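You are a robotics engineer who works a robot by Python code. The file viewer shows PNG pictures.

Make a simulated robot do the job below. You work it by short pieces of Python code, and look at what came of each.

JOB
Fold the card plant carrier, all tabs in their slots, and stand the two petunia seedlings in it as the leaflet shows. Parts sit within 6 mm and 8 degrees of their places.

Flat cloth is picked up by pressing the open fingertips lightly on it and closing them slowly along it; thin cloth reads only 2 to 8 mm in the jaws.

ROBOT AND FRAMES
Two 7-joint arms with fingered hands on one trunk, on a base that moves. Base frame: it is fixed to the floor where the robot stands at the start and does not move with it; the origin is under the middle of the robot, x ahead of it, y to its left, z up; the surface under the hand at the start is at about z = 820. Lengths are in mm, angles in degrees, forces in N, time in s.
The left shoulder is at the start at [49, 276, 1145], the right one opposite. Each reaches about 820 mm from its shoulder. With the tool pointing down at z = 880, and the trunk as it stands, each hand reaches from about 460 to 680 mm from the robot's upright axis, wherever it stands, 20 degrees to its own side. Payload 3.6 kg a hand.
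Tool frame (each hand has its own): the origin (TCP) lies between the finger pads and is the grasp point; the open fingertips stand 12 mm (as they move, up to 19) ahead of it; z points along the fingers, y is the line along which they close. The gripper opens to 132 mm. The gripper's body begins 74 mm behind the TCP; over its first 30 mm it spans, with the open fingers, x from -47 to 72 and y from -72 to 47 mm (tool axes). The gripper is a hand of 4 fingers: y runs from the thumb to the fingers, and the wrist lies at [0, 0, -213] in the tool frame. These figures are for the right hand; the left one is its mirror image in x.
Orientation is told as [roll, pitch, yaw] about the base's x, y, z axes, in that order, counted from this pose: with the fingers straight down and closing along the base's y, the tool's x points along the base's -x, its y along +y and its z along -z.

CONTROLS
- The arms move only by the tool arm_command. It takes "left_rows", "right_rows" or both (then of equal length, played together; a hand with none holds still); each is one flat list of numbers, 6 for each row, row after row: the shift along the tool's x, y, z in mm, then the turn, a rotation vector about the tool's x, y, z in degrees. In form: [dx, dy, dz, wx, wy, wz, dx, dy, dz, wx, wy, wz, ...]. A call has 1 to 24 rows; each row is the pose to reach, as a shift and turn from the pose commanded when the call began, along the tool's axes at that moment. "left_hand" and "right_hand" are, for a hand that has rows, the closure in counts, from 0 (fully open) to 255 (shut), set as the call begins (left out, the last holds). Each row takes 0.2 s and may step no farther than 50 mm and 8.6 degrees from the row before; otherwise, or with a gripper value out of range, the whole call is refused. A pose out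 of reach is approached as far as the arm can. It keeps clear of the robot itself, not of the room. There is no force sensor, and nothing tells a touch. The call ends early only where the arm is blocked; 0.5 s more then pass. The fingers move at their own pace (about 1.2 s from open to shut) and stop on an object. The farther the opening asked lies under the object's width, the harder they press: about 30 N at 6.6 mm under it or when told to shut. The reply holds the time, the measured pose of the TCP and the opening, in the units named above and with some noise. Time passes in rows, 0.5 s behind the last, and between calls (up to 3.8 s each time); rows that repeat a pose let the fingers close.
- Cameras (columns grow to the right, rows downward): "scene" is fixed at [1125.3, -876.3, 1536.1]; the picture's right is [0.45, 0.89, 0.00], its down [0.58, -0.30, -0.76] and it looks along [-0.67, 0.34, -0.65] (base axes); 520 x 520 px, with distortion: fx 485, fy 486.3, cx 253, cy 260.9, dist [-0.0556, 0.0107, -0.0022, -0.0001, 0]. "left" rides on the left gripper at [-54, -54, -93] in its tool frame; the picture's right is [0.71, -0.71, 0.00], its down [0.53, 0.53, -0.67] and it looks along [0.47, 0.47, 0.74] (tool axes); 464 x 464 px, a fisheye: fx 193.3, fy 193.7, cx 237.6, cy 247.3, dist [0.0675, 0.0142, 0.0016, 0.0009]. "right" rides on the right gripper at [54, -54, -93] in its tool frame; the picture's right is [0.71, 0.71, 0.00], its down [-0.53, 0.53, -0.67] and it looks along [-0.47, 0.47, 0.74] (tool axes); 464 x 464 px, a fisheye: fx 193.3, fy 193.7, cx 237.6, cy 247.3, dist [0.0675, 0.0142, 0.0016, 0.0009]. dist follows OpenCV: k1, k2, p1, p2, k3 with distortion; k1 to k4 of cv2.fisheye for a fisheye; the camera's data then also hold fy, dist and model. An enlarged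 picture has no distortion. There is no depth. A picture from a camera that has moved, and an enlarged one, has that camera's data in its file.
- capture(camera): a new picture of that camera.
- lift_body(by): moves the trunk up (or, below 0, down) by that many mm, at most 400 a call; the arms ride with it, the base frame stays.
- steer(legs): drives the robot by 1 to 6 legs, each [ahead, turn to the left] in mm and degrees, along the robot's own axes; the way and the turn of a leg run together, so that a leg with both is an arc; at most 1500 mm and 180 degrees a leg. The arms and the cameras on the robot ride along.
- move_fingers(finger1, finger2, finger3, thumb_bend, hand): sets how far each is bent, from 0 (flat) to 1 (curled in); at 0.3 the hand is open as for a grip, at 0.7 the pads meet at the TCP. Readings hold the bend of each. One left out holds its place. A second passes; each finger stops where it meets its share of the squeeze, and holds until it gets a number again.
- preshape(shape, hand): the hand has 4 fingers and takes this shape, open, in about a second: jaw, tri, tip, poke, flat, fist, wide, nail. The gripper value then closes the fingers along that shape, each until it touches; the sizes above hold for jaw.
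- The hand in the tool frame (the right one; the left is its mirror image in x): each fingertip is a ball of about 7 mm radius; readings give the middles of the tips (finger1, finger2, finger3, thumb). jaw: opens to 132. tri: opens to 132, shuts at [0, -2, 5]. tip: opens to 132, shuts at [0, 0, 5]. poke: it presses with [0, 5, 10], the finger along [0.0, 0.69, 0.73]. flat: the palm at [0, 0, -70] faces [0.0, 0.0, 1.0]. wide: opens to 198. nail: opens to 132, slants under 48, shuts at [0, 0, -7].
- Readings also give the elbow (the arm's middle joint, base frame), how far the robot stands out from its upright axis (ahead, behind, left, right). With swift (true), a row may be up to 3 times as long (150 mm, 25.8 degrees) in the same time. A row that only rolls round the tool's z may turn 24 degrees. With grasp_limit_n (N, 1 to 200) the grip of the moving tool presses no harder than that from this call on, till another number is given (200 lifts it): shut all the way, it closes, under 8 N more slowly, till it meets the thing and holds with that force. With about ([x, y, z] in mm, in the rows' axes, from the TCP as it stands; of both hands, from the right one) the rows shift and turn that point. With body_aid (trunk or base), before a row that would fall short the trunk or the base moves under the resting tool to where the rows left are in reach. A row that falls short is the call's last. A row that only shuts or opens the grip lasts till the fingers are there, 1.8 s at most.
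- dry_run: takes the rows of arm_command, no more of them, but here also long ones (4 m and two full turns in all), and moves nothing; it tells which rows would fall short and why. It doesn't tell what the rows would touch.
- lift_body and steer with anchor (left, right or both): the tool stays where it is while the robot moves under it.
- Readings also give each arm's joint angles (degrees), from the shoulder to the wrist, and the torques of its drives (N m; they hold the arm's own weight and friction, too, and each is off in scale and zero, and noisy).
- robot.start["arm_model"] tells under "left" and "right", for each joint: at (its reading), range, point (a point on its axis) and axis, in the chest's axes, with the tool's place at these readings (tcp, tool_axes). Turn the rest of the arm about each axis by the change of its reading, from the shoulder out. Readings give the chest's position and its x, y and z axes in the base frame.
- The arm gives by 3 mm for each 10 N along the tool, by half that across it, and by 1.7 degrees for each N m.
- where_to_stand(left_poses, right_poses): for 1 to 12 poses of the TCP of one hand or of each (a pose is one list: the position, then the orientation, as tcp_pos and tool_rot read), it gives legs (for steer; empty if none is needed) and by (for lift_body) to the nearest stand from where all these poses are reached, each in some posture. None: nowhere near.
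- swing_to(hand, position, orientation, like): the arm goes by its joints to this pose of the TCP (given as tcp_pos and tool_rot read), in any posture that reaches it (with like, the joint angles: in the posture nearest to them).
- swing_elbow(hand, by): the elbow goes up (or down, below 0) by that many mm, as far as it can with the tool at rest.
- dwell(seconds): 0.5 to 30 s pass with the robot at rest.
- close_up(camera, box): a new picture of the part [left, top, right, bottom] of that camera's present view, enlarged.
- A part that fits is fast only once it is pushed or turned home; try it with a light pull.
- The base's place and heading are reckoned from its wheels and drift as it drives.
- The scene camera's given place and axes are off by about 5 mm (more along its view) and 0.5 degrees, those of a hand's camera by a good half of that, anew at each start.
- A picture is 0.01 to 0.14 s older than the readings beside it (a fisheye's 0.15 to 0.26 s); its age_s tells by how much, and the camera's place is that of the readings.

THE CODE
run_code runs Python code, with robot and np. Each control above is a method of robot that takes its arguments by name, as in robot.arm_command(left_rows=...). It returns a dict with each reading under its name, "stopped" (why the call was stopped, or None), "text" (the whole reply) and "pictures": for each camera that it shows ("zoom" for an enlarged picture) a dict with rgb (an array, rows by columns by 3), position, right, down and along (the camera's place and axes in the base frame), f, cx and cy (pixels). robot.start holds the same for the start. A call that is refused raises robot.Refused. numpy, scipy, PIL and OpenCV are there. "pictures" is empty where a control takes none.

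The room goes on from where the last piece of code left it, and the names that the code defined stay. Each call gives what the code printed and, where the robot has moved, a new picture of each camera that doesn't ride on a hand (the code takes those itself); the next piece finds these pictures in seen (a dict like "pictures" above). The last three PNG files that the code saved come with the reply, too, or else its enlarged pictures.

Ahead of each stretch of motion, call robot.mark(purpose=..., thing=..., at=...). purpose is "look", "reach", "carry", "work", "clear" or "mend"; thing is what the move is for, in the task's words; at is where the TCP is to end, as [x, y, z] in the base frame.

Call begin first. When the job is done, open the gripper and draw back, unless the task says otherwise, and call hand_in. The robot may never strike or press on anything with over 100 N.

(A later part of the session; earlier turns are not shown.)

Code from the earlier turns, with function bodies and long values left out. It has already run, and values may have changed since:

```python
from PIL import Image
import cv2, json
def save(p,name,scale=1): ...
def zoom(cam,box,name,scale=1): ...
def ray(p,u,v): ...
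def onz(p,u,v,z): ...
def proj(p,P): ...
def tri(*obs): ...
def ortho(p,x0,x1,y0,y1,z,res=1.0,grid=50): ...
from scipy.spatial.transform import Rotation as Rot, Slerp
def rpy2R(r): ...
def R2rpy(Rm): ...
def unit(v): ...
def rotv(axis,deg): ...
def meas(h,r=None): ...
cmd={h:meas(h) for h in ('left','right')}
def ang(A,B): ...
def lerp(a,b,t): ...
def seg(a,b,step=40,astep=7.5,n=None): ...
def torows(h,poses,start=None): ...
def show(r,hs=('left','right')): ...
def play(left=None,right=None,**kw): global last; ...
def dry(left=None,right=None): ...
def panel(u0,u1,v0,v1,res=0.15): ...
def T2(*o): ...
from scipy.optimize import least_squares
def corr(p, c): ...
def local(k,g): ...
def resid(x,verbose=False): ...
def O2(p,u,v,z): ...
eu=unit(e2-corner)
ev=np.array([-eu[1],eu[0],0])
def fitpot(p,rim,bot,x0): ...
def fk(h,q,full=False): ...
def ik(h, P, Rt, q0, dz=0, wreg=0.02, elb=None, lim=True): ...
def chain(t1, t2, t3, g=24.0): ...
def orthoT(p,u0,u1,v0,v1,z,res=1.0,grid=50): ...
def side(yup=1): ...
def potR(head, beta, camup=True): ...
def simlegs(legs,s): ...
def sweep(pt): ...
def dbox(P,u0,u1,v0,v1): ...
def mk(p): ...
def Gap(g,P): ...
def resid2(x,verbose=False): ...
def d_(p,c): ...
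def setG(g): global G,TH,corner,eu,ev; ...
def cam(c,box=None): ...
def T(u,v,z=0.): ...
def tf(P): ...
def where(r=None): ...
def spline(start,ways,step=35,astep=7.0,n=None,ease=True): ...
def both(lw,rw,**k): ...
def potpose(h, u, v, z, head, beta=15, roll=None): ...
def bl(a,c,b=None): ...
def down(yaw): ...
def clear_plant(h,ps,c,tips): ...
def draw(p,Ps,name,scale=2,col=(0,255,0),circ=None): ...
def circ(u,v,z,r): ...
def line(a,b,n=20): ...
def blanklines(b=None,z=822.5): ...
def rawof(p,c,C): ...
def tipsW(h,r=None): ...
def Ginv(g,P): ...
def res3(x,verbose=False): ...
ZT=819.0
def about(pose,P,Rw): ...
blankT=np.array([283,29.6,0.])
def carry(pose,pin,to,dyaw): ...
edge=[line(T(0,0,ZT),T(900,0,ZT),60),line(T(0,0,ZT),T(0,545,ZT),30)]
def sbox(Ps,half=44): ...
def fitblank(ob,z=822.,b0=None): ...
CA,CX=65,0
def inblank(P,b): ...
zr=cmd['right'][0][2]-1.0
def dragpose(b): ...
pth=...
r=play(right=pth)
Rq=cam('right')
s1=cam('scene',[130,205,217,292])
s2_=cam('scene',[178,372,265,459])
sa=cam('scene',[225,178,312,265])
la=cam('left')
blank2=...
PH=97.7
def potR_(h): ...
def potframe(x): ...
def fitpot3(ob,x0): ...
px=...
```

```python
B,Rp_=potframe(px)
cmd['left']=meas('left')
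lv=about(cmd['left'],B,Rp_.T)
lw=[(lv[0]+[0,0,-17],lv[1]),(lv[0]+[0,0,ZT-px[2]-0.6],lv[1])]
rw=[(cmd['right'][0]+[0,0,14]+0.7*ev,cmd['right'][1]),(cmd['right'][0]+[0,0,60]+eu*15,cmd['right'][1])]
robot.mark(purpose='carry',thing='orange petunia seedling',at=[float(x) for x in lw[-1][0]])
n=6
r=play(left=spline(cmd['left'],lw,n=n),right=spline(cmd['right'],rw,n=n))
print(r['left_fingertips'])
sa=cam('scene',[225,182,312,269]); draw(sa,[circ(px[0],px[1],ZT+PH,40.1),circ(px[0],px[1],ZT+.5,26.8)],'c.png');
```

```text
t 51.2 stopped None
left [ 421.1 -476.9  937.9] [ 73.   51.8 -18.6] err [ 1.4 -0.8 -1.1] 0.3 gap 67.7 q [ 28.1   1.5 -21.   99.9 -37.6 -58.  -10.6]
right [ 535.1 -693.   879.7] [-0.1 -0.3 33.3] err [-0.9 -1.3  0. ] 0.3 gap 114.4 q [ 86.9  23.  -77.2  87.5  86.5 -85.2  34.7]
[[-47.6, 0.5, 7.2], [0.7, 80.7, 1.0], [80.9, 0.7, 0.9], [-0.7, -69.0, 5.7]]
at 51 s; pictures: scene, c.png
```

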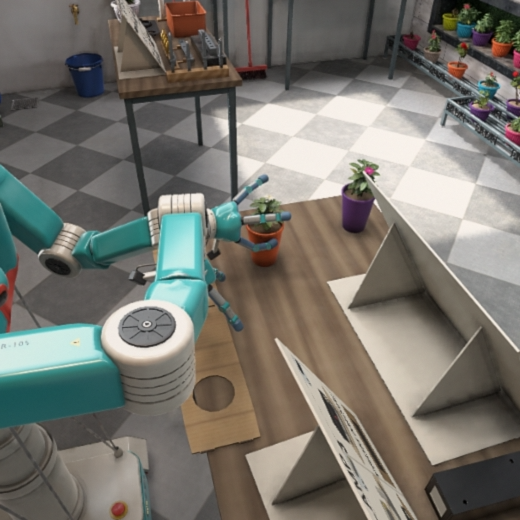

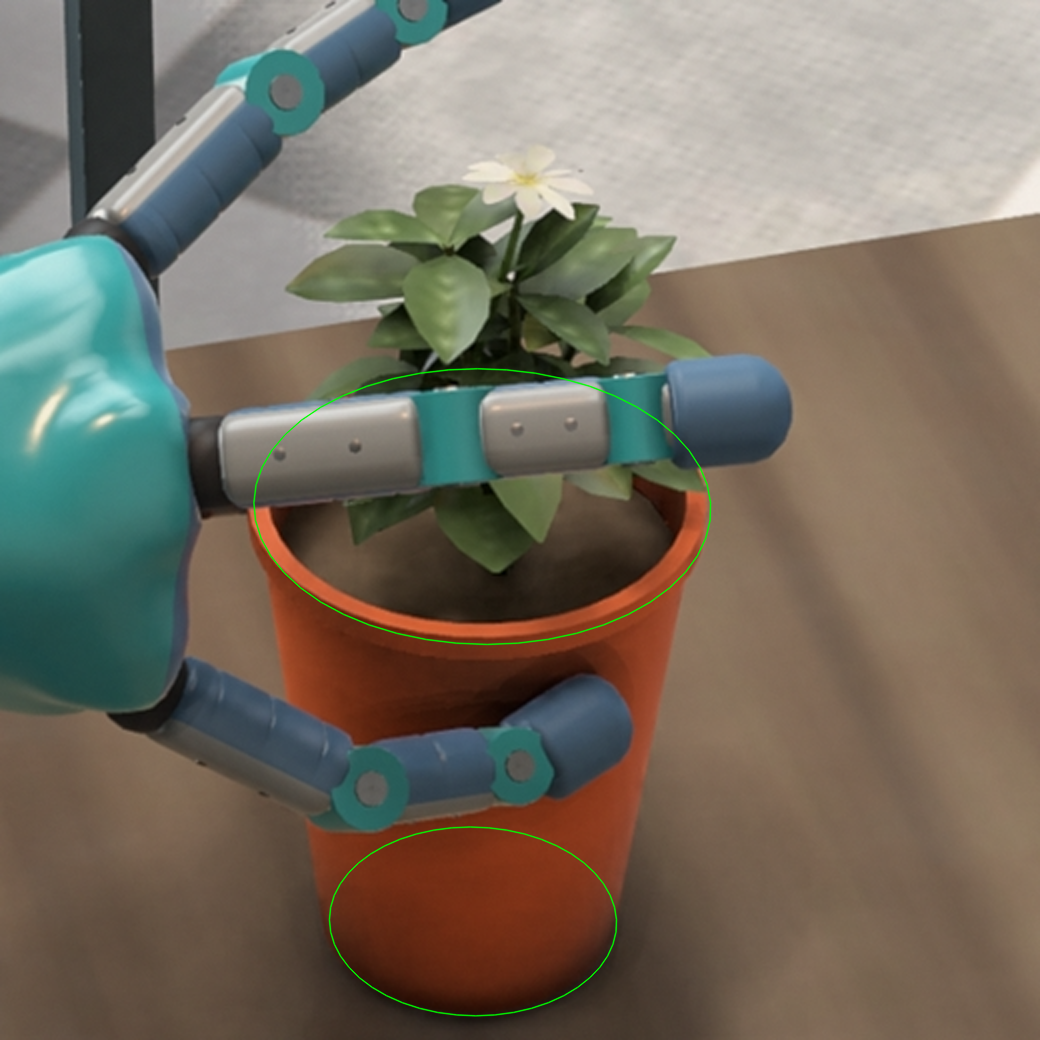

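```python
cmd['left']=meas('left')
hz=unit(cmd['left'][1][:,2]*[1,1,0]); tg=(cmd['left'][0]-75*hz+[0,0,8],cmd['left'][1])
robot.mark(purpose='clear',thing='orange petunia seedling',at=[float(x) for x in tg[0]])
r=robot.move_fingers(finger1=0.16,thumb_bend=0.16,hand='left'); last=r; print(r['left_fingertips'])
assert r['left_fingertips'][0][0]<-72 and r['left_fingertips'][3][1]<-75
r=play(left=spline(cmd['left'],[tg],step=25))
robot.mark(purpose='reach',thing='end flaps of the card blank',at=[float(x) for x in T(577,-80,821)])
r=robot.steer(legs=[[-182,0]]); last=r; print(r['text'][-200:])
r=robot.preshape(shape='tip',hand='left'); r=robot.preshape(shape='tip',hand='right'); last=r
for h in ('left','right'): cmd[h]=meas(h)
show(r); print(where())
Rq=cam('right'); draw(Rq,blanklines(blank2,822)+edge,'r.png'); Lq=cam('left'); draw(Lq,blanklines(blank2,822)+edge+[circ(px[0],px[1],ZT+PH,40.1)],'l.png')
Sq=cam('scene',[60,130,390,460]); draw(Sq,blanklines(blank2,822)+[p[None] for h in ('left','right') for p in tipsW(h)],'s.png');
```

```text
[[-79.5, 0.0, 1.4], [0.7, 80.7, 1.0], [80.9, 0.7, 0.9], [0.0, -86.6, -3.3]]
t 54.0 stopped None
left [ 412.8 -551.4  946.3] [ 72.9  51.8 -18.7] err [-1.6  0.2  0.4] 0.1 gap 108.2 q [ 18.4  -0.2 -27.1 115.  -41.7 -64.8 -14.5]
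ding: [391.5, -1289.9, 76.7]
stands out: [570.0, 261.0, 345.0, 357.0]
chest position: [393.7, -1282.0, 1122.7]
chest axes: [[0.2302, 0.9725, -0.0366], [-0.9731, 0.2303, 0.0], [0.0085, 0.0356, 0.9993]]
t 57.5 stopped None
left [ 375.  -725.1  947.2] [ 72.7  51.7 -18.7] err [0. 0. 0.] 0.0 gap 131.9 q [ 18.4   0.  -27.  115.1 -41.6 -64.7 -14.6]
right [ 495.9 -868.4  879.8] [-0.1 -0.3 33.3] err [0. 0. 0.] 0.0 gap 132.0 q [ 86.9  22.7 -77.2  87.2  86.6 -85.3  34.7]
[ 349.  -586.4   89. ]
at 58 s; pictures: scene, r.png, l.png, s.png
```

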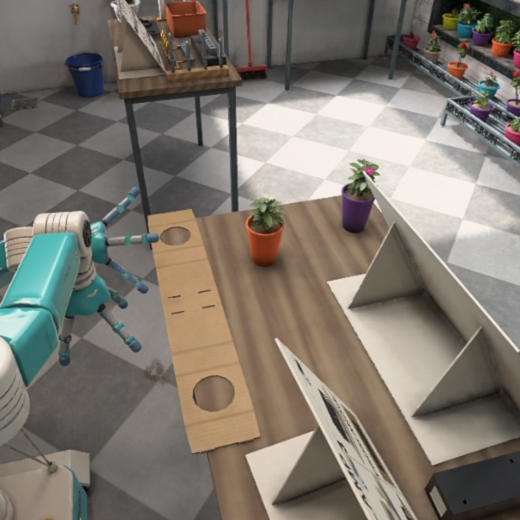

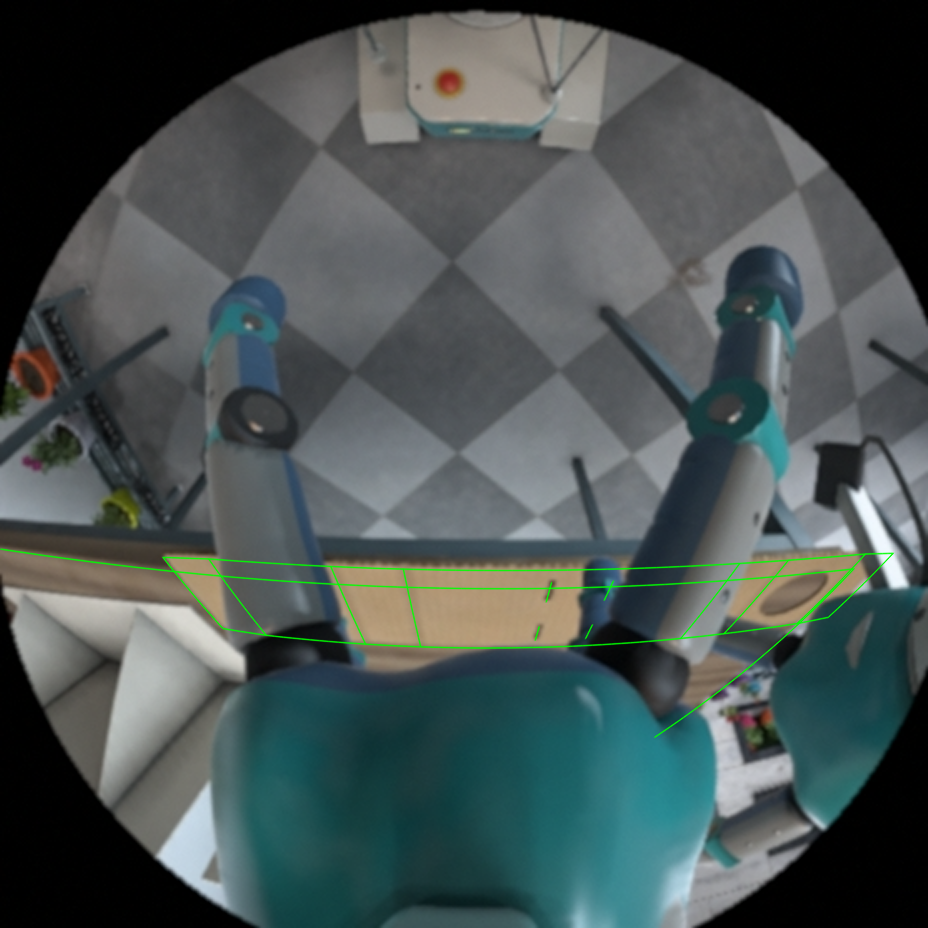

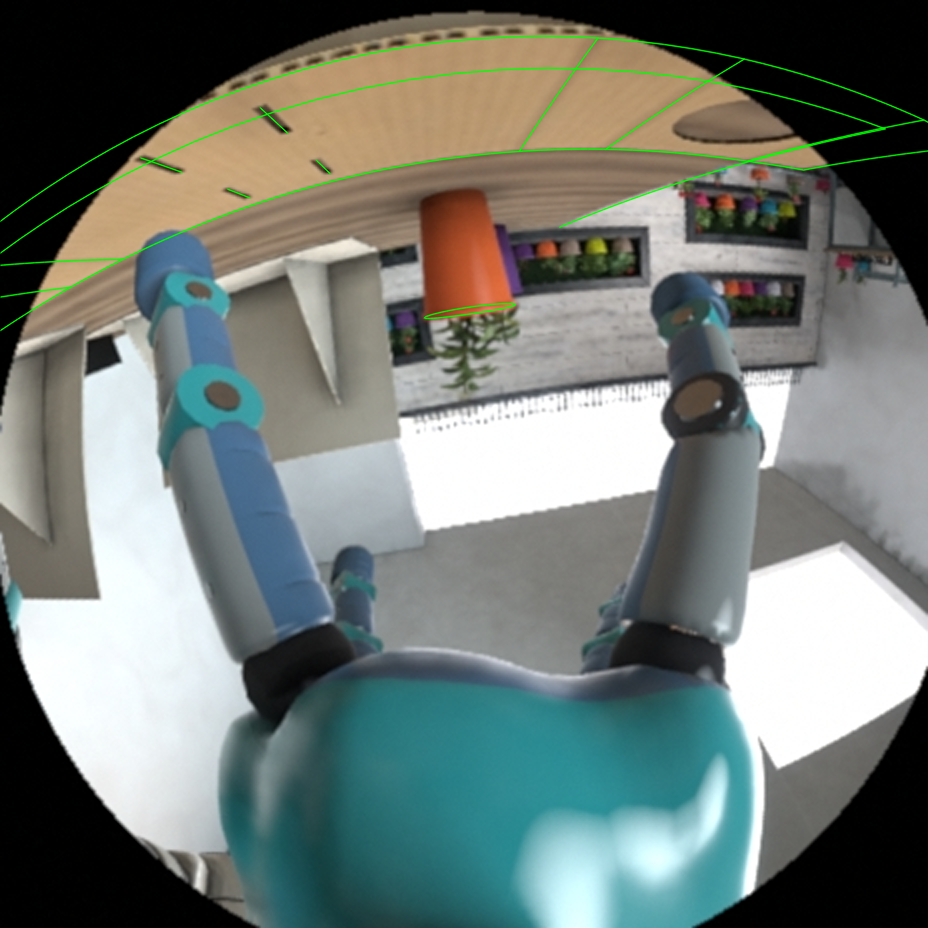

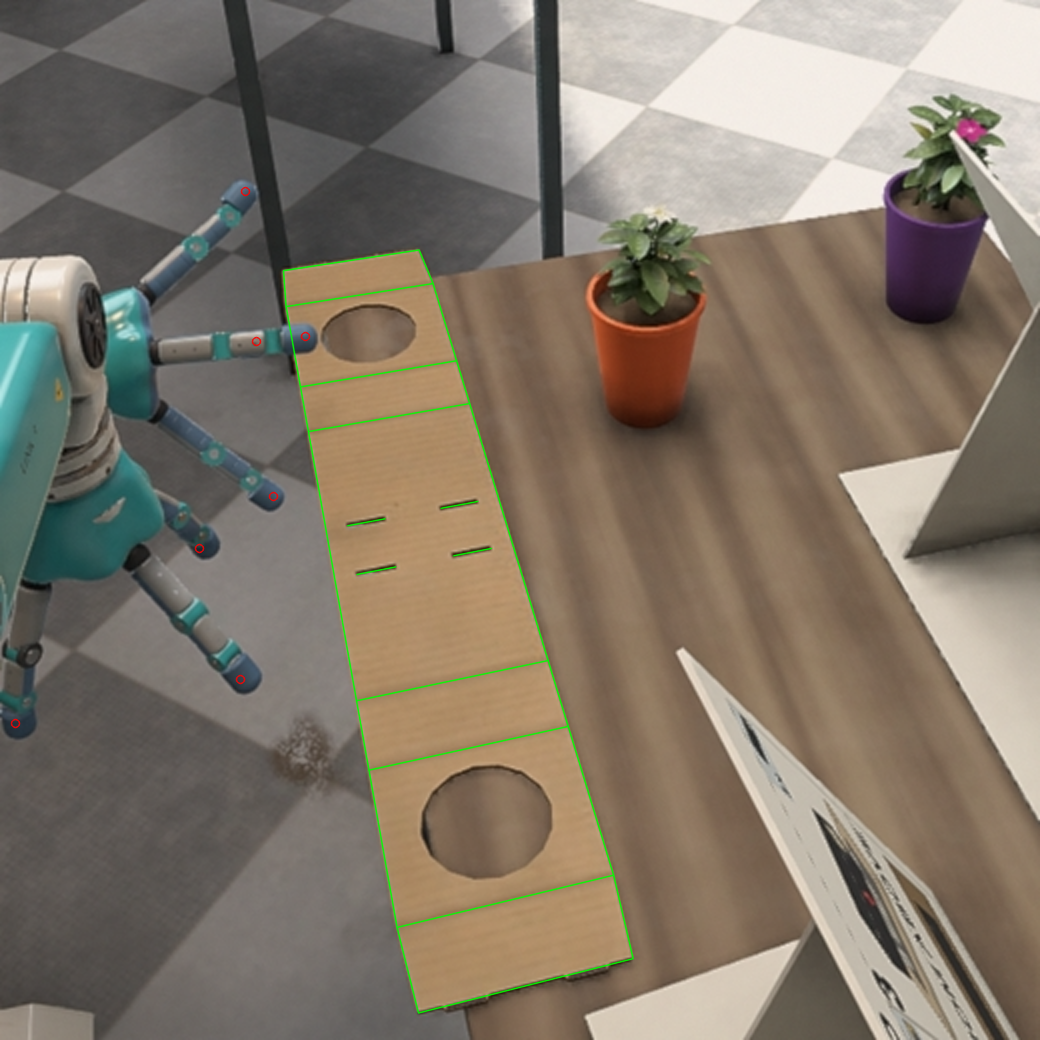

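```python
A1,LW,LT,LF=121.6,50.1,99.4,48.0
ZH=820.5; GP=28.; INS=10.
SG={'left':-1,'right':1}
def bax(b): t=np.radians(b[2]); return eu*np.cos(t)+ev*np.sin(t), -eu*np.sin(t)+ev*np.cos(t)
def BP(a,c,z,b): return T(*bl(a,c,b),z)
def sideR(h,phi,b):
    e1,e2=bax(b); up=np.array([0,0,1.]); return rotv(e2,-SG[h]*phi)@np.stack([np.cross(up,e2),up,e2],1)
def foldpose(h,t1,t2,t3,b,back=0.,g=GP,droll=0.):
    q=chain(t1,t2,t3,g)[2]
    return BP(SG[h]*q[0],-(57.6-2.9*g/LF)+INS-5-back,ZH+q[1],b),sideR(h,t1+t2+t3+droll,b)
preL=foldpose('left',0,0,0,blank2,50); preR=foldpose('right',0,0,0,blank2,50)
midL=(T(110,-95,915),lerp(cmd['left'],preL,0.4)[1]); midR=(T(500,-125,850),lerp(cmd['right'],preR,0.6)[1])
st2=[(0,0,a) for a in (0,30,60,100)]+[(0,a,95) for a in (30,60,95)]+[(a,90,90) for a in (30,60,90)]
dry(left=[midL,preL]+[foldpose('left',*s,blank2) for s in st2])
dry(right=[midR,preR]+[foldpose('right',*s,blank2) for s in st2])
def toRobot(pose):
    x,y,hh=last['robot x, y, heading']; Rz=rotv([0,0,1],-hh); return Rz@(pose[0]-[x,y,0]),Rz@pose[1]
np.set_printoptions(precision=0)
for h in ('left','right'):
  for elb in (950,1020):
    q=np.array([50,50,-90,95,-45,-70,120.])
    for s in [(0,0,0),(0,0,100),(0,95,95),(90,90,90)]:
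        q,e,el=ik(h,*toRobot(foldpose(h,*s,blank2)),q,elb=elb,lim=False); print(h,elb,s,q,round(e,1),el)
np.set_printoptions(precision=1)
```

```text
every row is in reach
left fingertips at the last pose, as now bent (base frame): [[423.0, -726.0, 938.0], [354.0, -696.0, 842.0], [423.0, -722.0, 750.0], [496.0, -727.0, 842.0]]
right hand would fall short: row 11 (row 11: the arm would meet the other arm; short by 48.0 mm and 306.0 degrees; another posture of the arm reaches the last pose; with body_aid the robot looks for a place from which the rows are in reach)
right fingertips at the last pose, as now bent (base frame): [[466.0, -734.0, 939.0], [541.0, -736.0, 843.0], [466.0, -733.0, 747.0], [398.0, -704.0, 843.0]]
left 950 (0, 0, 0) [ 22.  57. -55.  96. -61. -48. 124.] 0.0 [141. 523. 955.]
left 950 (0, 0, 100) [ 23.  56. -53. 103. -54. -50.  14.] 0.0 [148. 520. 954.]
left 950 (0, 95, 95) [ 39.  46. -62. 112. -39. -69. -96.] 0.0 [224. 466. 952.]
left 950 (90, 90, 90) [  53.   27.  -86.   91.  -38.  -83. -161.] 0.0 [289. 356. 950.]
left 1020 (0, 0, 0) [ 44.  63. -88.  97. -53. -65. 137.] 0.0 [ 205.  526. 1020.]
left 1020 (0, 0, 100) [ 46.  63. -85. 103. -48. -66.  28.] 0.0 [ 211.  523. 1024.]
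left 1020 (0, 95, 95) [ 57.  51. -85. 113. -33. -80. -81.] 0.0 [ 273.  465. 1023.]
left 1020 (90, 90, 90) [  70.   24. -108.   91.  -22.  -93. -144.] 0.0 [ 335.  323. 1020.]
right 950 (0, 0, 0) [ 42.  44. -78.  96. -48. -68. 115.] 0.0 [ 236. -453.  951.]
right 950 (0, 0, 100) [ 45.  41. -77. 100. -44. -71.   9.] 0.0 [ 248. -439.  953.]
right 950 (0, 95, 95) [ 54.  24. -75.  98. -36. -81. -96.] 0.0 [ 295. -343.  953.]
right 950 (90, 90, 90) [  60.    1.  -87.   65.  -33.  -81. -161.] 0.0 [ 292. -210.  951.]
right 1020 (0, 0, 0) [  62.   43. -105.   96.  -37.  -81.  131.] 0.0 [ 296. -429. 1017.]
right 1020 (0, 0, 100) [  64.   41. -103.  100.  -33.  -84.   25.] 0.0 [ 306. -417. 1024.]
right 1020 (0, 95, 95) [ 69.  26. -93.  98. -23. -90. -80.] 0.0 [ 336. -330. 1024.]
right 1020 (90, 90, 90) [  77.   -2. -111.   65.   -7.  -88. -143.] 0.0 [ 320. -175. 1020.]
at 58 s; pictures: scene
```

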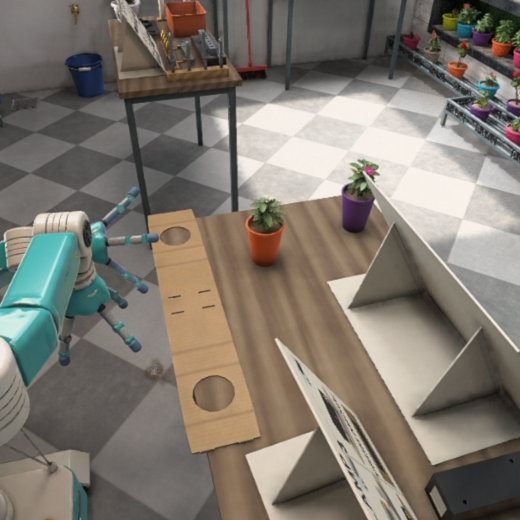

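```python
def torows(h,poses,start=None):
    p0,Rs=start or cmd[h]; out=[]; prev=np.zeros(3)
    for p,Rm in poses:
        w=np.degrees(Rot.from_matrix(Rs.T@Rm).as_rotvec()); n=np.linalg.norm(w)
        if n>1e-6:
            w2=w*(1-360/n)
            if np.linalg.norm(w2-prev)<np.linalg.norm(w-prev): w=w2
        prev=w; out+=list(Rs.T@(np.array(p)-p0))+list(w)
    return [round(float(x),3) for x in out]
dry(left=[midL,preL]+[foldpose('left',*s,blank2) for s in st2])
dry(right=[midR,preR]+[foldpose('right',*s,blank2) for s in st2[:8]])
pth=both([midL,preL],[midR,preR],step=40,astep=7.5); print(len(pth['left'])); dry(**pth)
for h in pth:
    m=[max(tf(p+Rm@np.array(t))[1] for t in ([105,0,-19],[-105,0,-19],[0,73,5],[0,-73,5]) if tf(p+Rm@np.array(t))[2]<840) if any(tf(p+Rm@np.array(t))[2]<840 for t in ([105,0,-19],[-105,0,-19],[0,73,5],[0,-73,5])) else -999 for p,Rm in pth[h]]
    print(h,np.round(m))
```

```text
every row is in reach
left fingertips at the last pose, as now bent (base frame): [[423.0, -726.0, 938.0], [354.0, -696.0, 842.0], [423.0, -722.0, 750.0], [496.0, -727.0, 842.0]]
every row is in reach
right fingertips at the last pose, as now bent (base frame): [[615.0, -766.0, 966.0], [573.0, -742.0, 854.0], [452.0, -730.0, 870.0], [501.0, -727.0, 981.0]]
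15
every row is in reach
left fingertips at the last pose, as now bent (base frame): [[235.0, -735.0, 820.0], [144.0, -701.0, 893.0], [52.0, -692.0, 820.0], [144.0, -701.0, 748.0]]
right fingertips at the last pose, as now bent (base frame): [[632.0, -821.0, 820.0], [729.0, -827.0, 894.0], [820.0, -861.0, 820.0], [729.0, -827.0, 747.0]]
left [-999. -999. -999. -999. -999. -999. -999. -102. -101.  -98.  -93.  -87.  -80.  -72.  -64.]
right [-999. -999. -999. -194. -189. -182. -175. -166. -157. -145. -129. -112.  -95.  -79.  -64.]
at 58 s; pictures: scene
```

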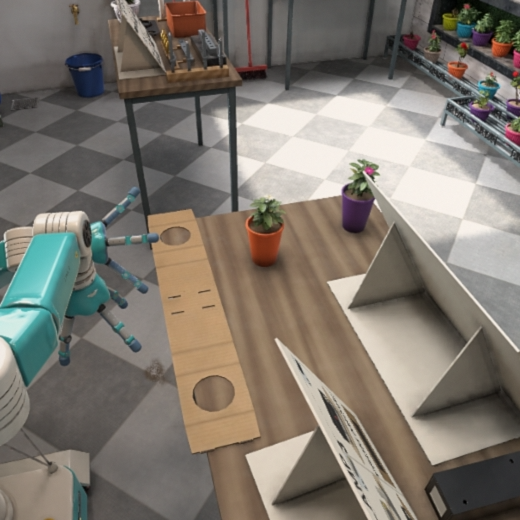

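```python
preL=foldpose('left',0,0,0,blank2,32); preR=foldpose('right',0,0,0,blank2,32)
pth=both([midL,preL],[midR,preR],step=40,astep=7.5)
robot.mark(purpose='reach',thing='end flaps of the card blank',at=[float(x) for x in preR[0]])
r=play(**pth,grasp_limit_n=200)
for h in ('left','right'):
    r=robot.preshape(shape='wide',hand=h); print(h,r[h+'_fingertips'],r[h+'_bend'])
    r=robot.move_fingers(finger2=0.63,thumb_bend=0.63,hand=h); last=r; print(h,r[h+'_fingertips'],r[h+'_bend'])
show(r)
for h in ('left','right'): print(h,r[h+'_fingertips'],r[h+'_elbow'])
```

```text
t 61.1 stopped None
left [ 148.9 -688.3  820.8] [ 90.4   0.  -12.2] err [1.2 0.6 0.3] 0.4 gap 131.9 q [ -3.3  16.1   1.  100.5  -6.3  -5.2  22.4]
right [ 731.5 -814.4  819.3] [ 89.9  -0.2 -12.1] err [-0.8  1.2 -1.2] 0.3 gap 131.5 q [ 45.1  46.1 -86.3 102.  -47.3 -75.4 117.2]
left [[-102.7, 0.5, -16.8], [-0.2, 101.6, -15.7], [104.4, -0.7, -16.5], [0.4, -102.2, -16.1]] [0.0, 0.0, 0.0, 0.05]
left [[-102.7, 0.5, -16.8], [-0.2, 44.7, 13.6], [103.8, 0.1, -17.9], [0.2, -27.4, 10.2]] [0.0, 0.45, 0.0, 0.63]
right [[103.4, -0.7, -16.3], [-0.2, 102.0, -14.7], [-102.7, 0.4, -17.1], [-0.2, -103.9, -18.1]] [0.0, 0.0, 0.0, 0.03]
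right [[103.1, -0.5, -16.5], [0.1, 45.3, 11.8], [-102.9, -0.8, -16.6], [-0.2, -28.3, 9.9]] [0.0, 0.45, 0.0, 0.63]
t 65.5 stopped None
left [ 149.1 -688.4  820.6] [ 90.3   0.1 -12.2] err [1.4 0.5 0.1] 0.3 gap 92.7 q [ -3.3  16.    1.  100.6  -6.4  -5.2  22.3]
right [ 731.5 -814.3  819.3] [ 89.8  -0.1 -12.1] err [-0.8  1.3 -1.2] 0.3 gap 94.1 q [ 45.1  46.1 -86.4 102.1 -47.2 -75.4 117.1]
left [[-105.0, 0.1, -16.7], [0.3, 19.2, 5.0], [103.8, 0.1, -17.9], [0.0, -18.8, 5.0]] [37.1, -1180.5, 823.4]
right [[103.1, -0.5, -16.5], [0.1, 45.3, 11.8], [-102.9, -0.8, -16.6], [-0.2, -28.3, 9.9]] [896.7, -1161.9, 966.3]
at 66 s; pictures: scene
```

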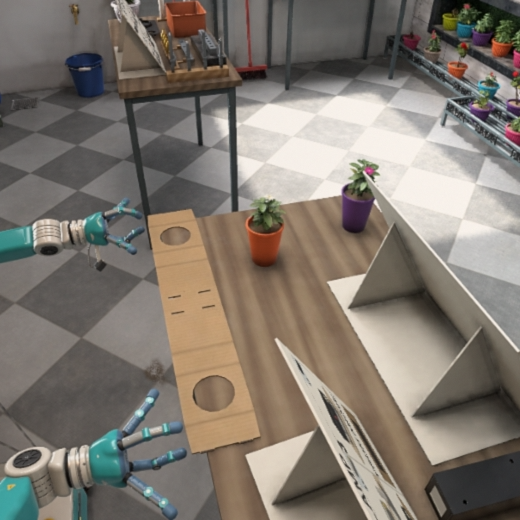

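```python
Lq=cam('left'); Rq=cam('right')
def flapmodel(h,b,z0=819,z1=822):
    s=SG[h]; out=[]
    for z in (z0,z1): out.append(np.vstack([line(BP(s*120,-57.6,z,b),BP(s*271.1,-57.6,z,b),30),line(BP(s*271.1,-57.6,z,b),BP(s*319.1,-54.7,z,b),10),line(BP(s*319.1,-54.7,z,b),BP(s*319.1,54.7,z,b),10)]))
    out.append(line(BP(s*271.1,-57.6,z0,b),BP(s*271.1,-30,z0,b),10)); return out
def hbox(h,Ps,pad=15):
    uv=proj(cam(h),np.array(Ps)); lo=np.clip(uv.min(0)-pad,0,463); hi=np.clip(uv.max(0)+pad,0,463); return [lo[0],lo[1],hi[0],hi[1]]
draw(Lq,flapmodel('left',blank2)+edge,'l.png'); draw(Rq,flapmodel('right',blank2)+edge,'r.png')
s1=cam('scene',[95,185,205,295]); draw(s1,blanklines(blank2,822)+[p[None] for p in tipsW('left')],'a.png');
```

```text
at 66 s; pictures: l.png, r.png, a.png
```

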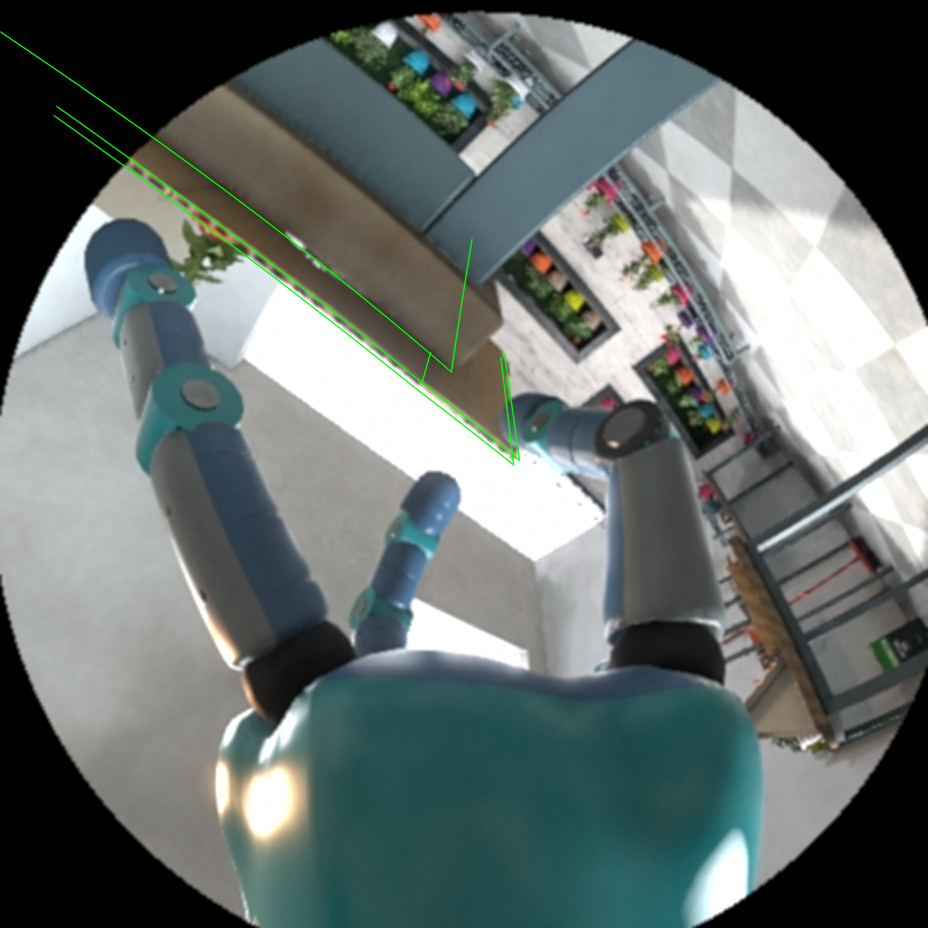

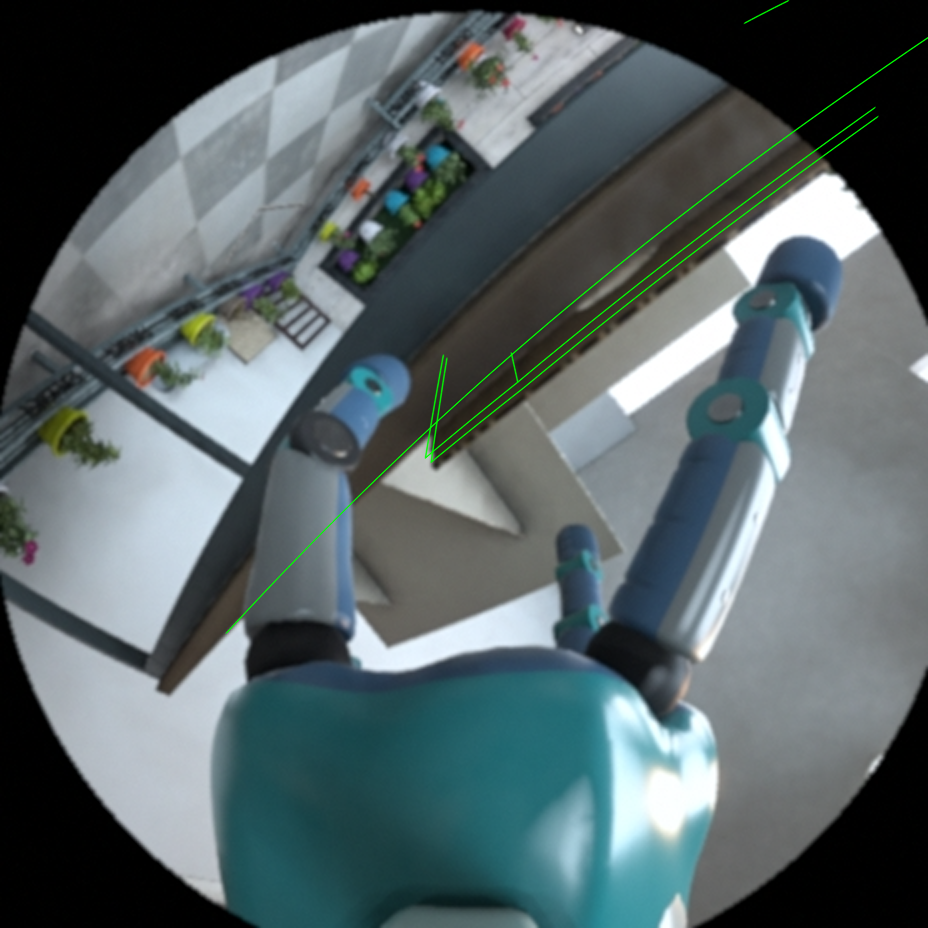

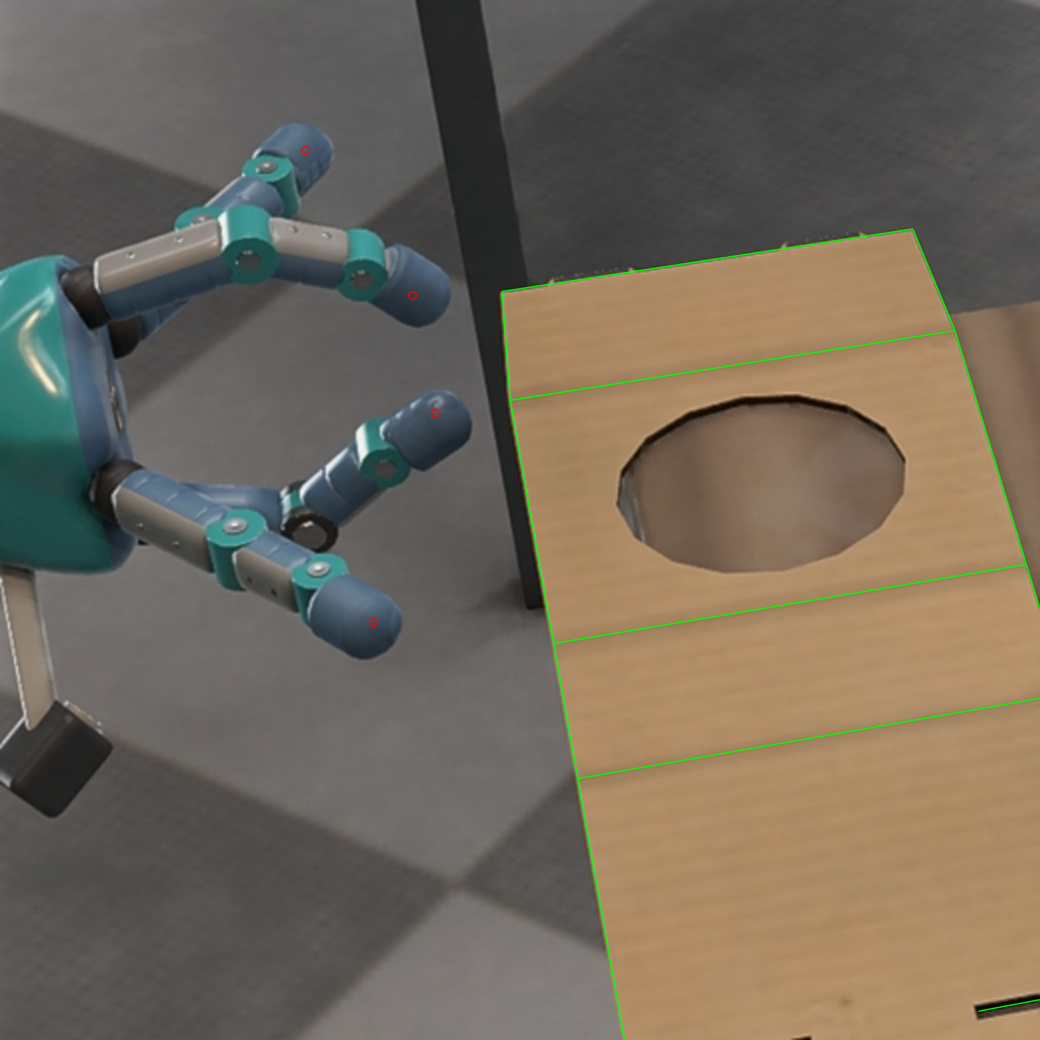

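```python
s1=cam('scene',[135,385,245,495]); draw(s1,blanklines(blank2,822)+[p[None] for p in tipsW('right')],'a.png')
rz=cam('right',[190,120,400,270]); draw(rz,flapmodel('right',blank2)+edge,'b.png')
# mirror check of both hand cameras on the rigid palm and finger roots
A=cv2.resize(np.asarray(Lq['rgb']).astype(np.uint8),None,fx=2,fy=2,interpolation=cv2.INTER_CUBIC); Bm=cv2.resize(np.asarray(Rq['rgb']).astype(np.uint8),None,fx=2,fy=2,interpolation=cv2.INTER_CUBIC)
for h,p in (('left',Lq),('right',Rq)):
    P,Rm=meas(h); print(h,[ (proj(q,P+Rm@np.array(t))[0]*2).round(0) for q in (p['raw'],p) for t in (last[h+'_fingertips'][0],[0,0,5])])
    print('  cam in tool',Rm.T@(p['raw']['position']-P),Rm.T@(p['position']-P))
lz=cam('left',[30,100,110,170]); rz2=cam('right',[365,105,445,175])
a=draw(lz,[tipsW('left')[0][None]],None); b=draw(rz2,[tipsW('right')[0][None]],None); Image.fromarray(np.hstack([a,b])).resize((1400,700)).save('c.png')
```

```text
left [array([123., 263.]), array([472., 467.]), array([121., 260.]), array([476., 467.])]
  cam in tool [-52.5 -53.9 -92.5] [-52.1 -52.9 -91.3]
right [array([809., 264.]), array([473., 465.]), array([791., 257.]), array([460., 461.])]
  cam in tool [ 54.3 -53.5 -94. ] [ 56.7 -50.8 -95.5]
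at 66 s; pictures: a.png, b.png, c.png
```

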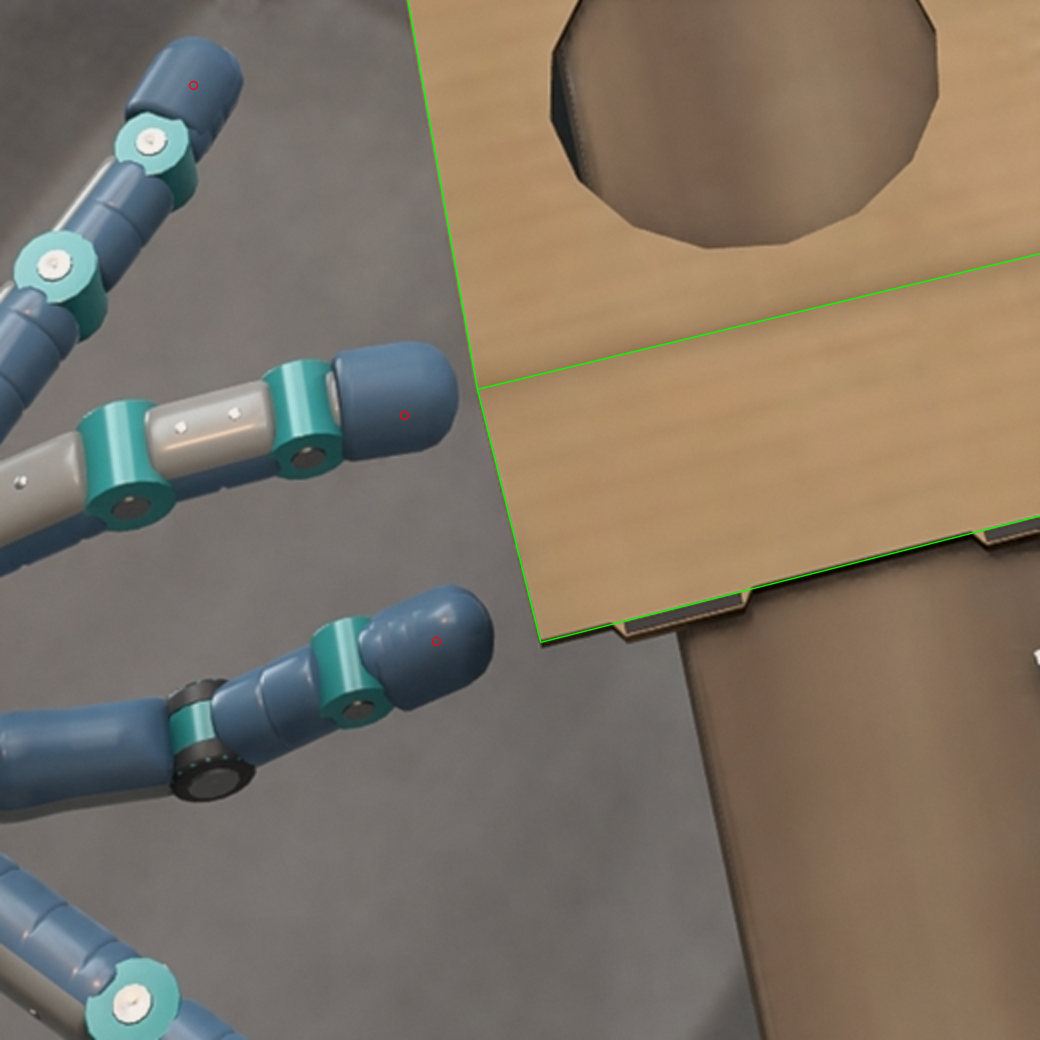

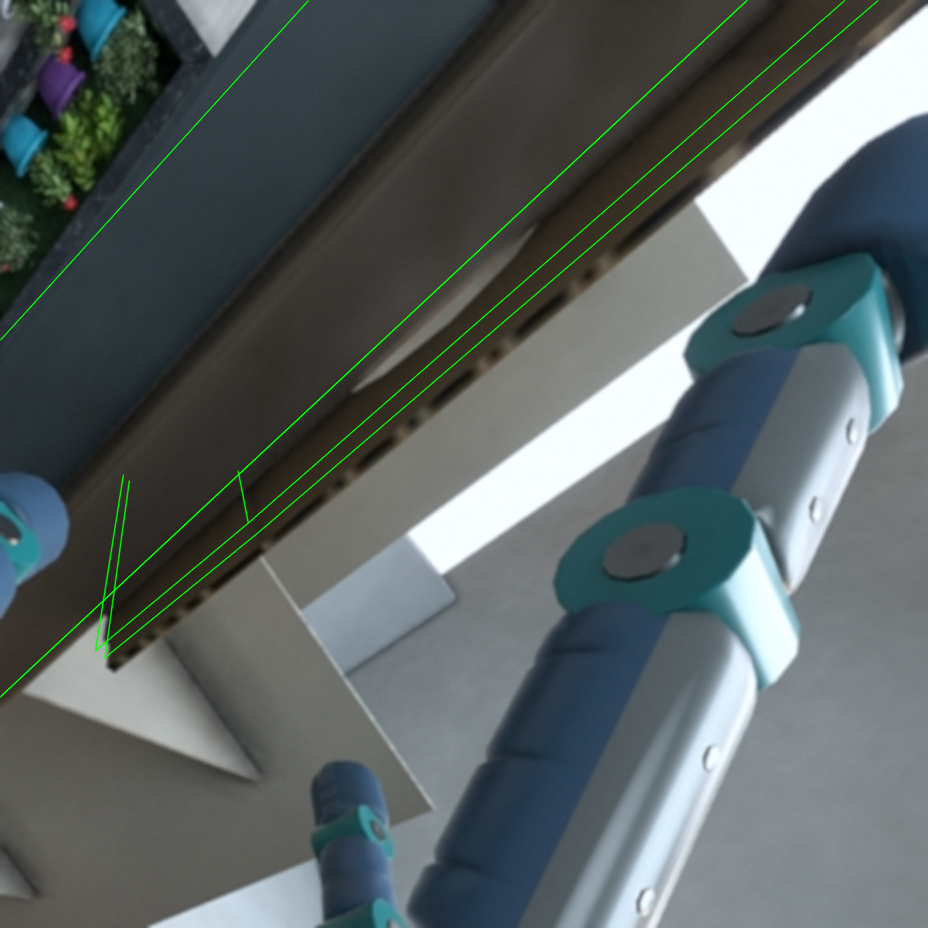

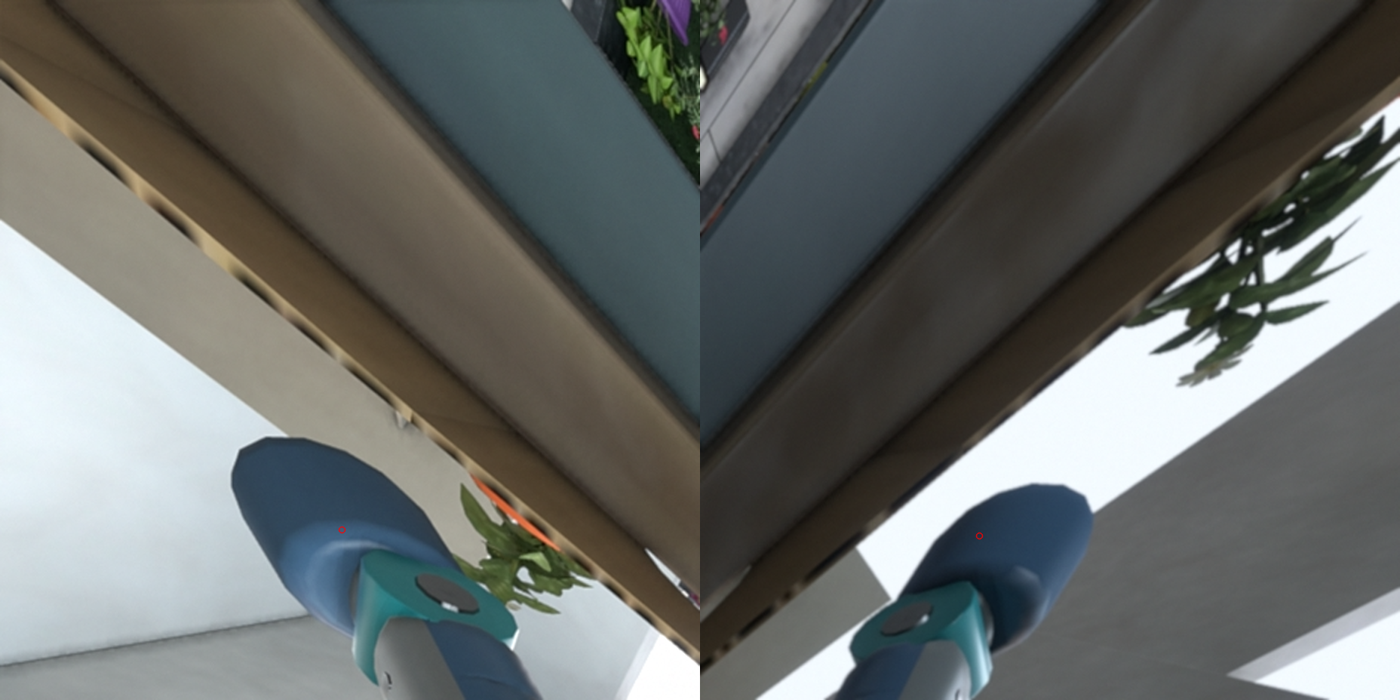

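```python
for h in ('left','right'): cmd[h]=meas(h)
gL=foldpose('left',0,0,0,blank2); gR=foldpose('right',0,0,0,blank2)
robot.mark(purpose='reach',thing='end flaps of the card blank',at=[float(x) for x in gR[0]])
r=play(left=spline(cmd['left'],[gL],step=11),right=spline(cmd['right'],[gR],step=11))
for h in ('left','right'): print(h,r[h+'_fingertips'],[inblank(p,blank2) for p in tipsW(h)])
s1=cam('scene',[110,185,210,285]); draw(s1,blanklines(blank2,822)+[p[None] for p in tipsW('left')],'a.png')
s1=cam('scene',[150,385,250,485]); draw(s1,blanklines(blank2,822)+[p[None] for p in tipsW('right')],'b.png');
```

```text
t 67.0 stopped None
left [ 153.7 -657.6  819.4] [ 89.6  -0.2 -12.3] err [-0.8  0.1 -1.1] 0.5 gap 92.7 q [ 2.  16.7  0.9 95.2 -5.7 -5.7 22.6]
right [ 740.5 -783.9  822. ] [ 90.4   0.2 -12.1] err [1.4 0.4 1.5] 0.5 gap 90.9 q [ 47.6  44.5 -85.9  95.9 -46.1 -71.8 120. ]
left [[-105.0, 0.1, -16.7], [0.3, 19.2, 5.0], [103.8, 0.1, -17.9], [0.0, -18.8, 5.0]] [array([-194.9,  -67.9,  820. ]), array([-300.2,  -45.9,  838.6]), array([-403.7,  -68.8,  819.3]), array([-299.8,  -46.1,  800.6])]
right [[103.1, -0.5, -16.5], [0.4, 17.6, 5.1], [-102.9, -0.8, -16.6], [0.6, -18.4, 4.7]] [array([197.3, -66.9, 821.7]), array([300. , -45.2, 839.6]), array([403.3, -66.6, 820.7]), array([299.7, -45.4, 803.6])]
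at 67 s; pictures: scene, a.png, b.png
```

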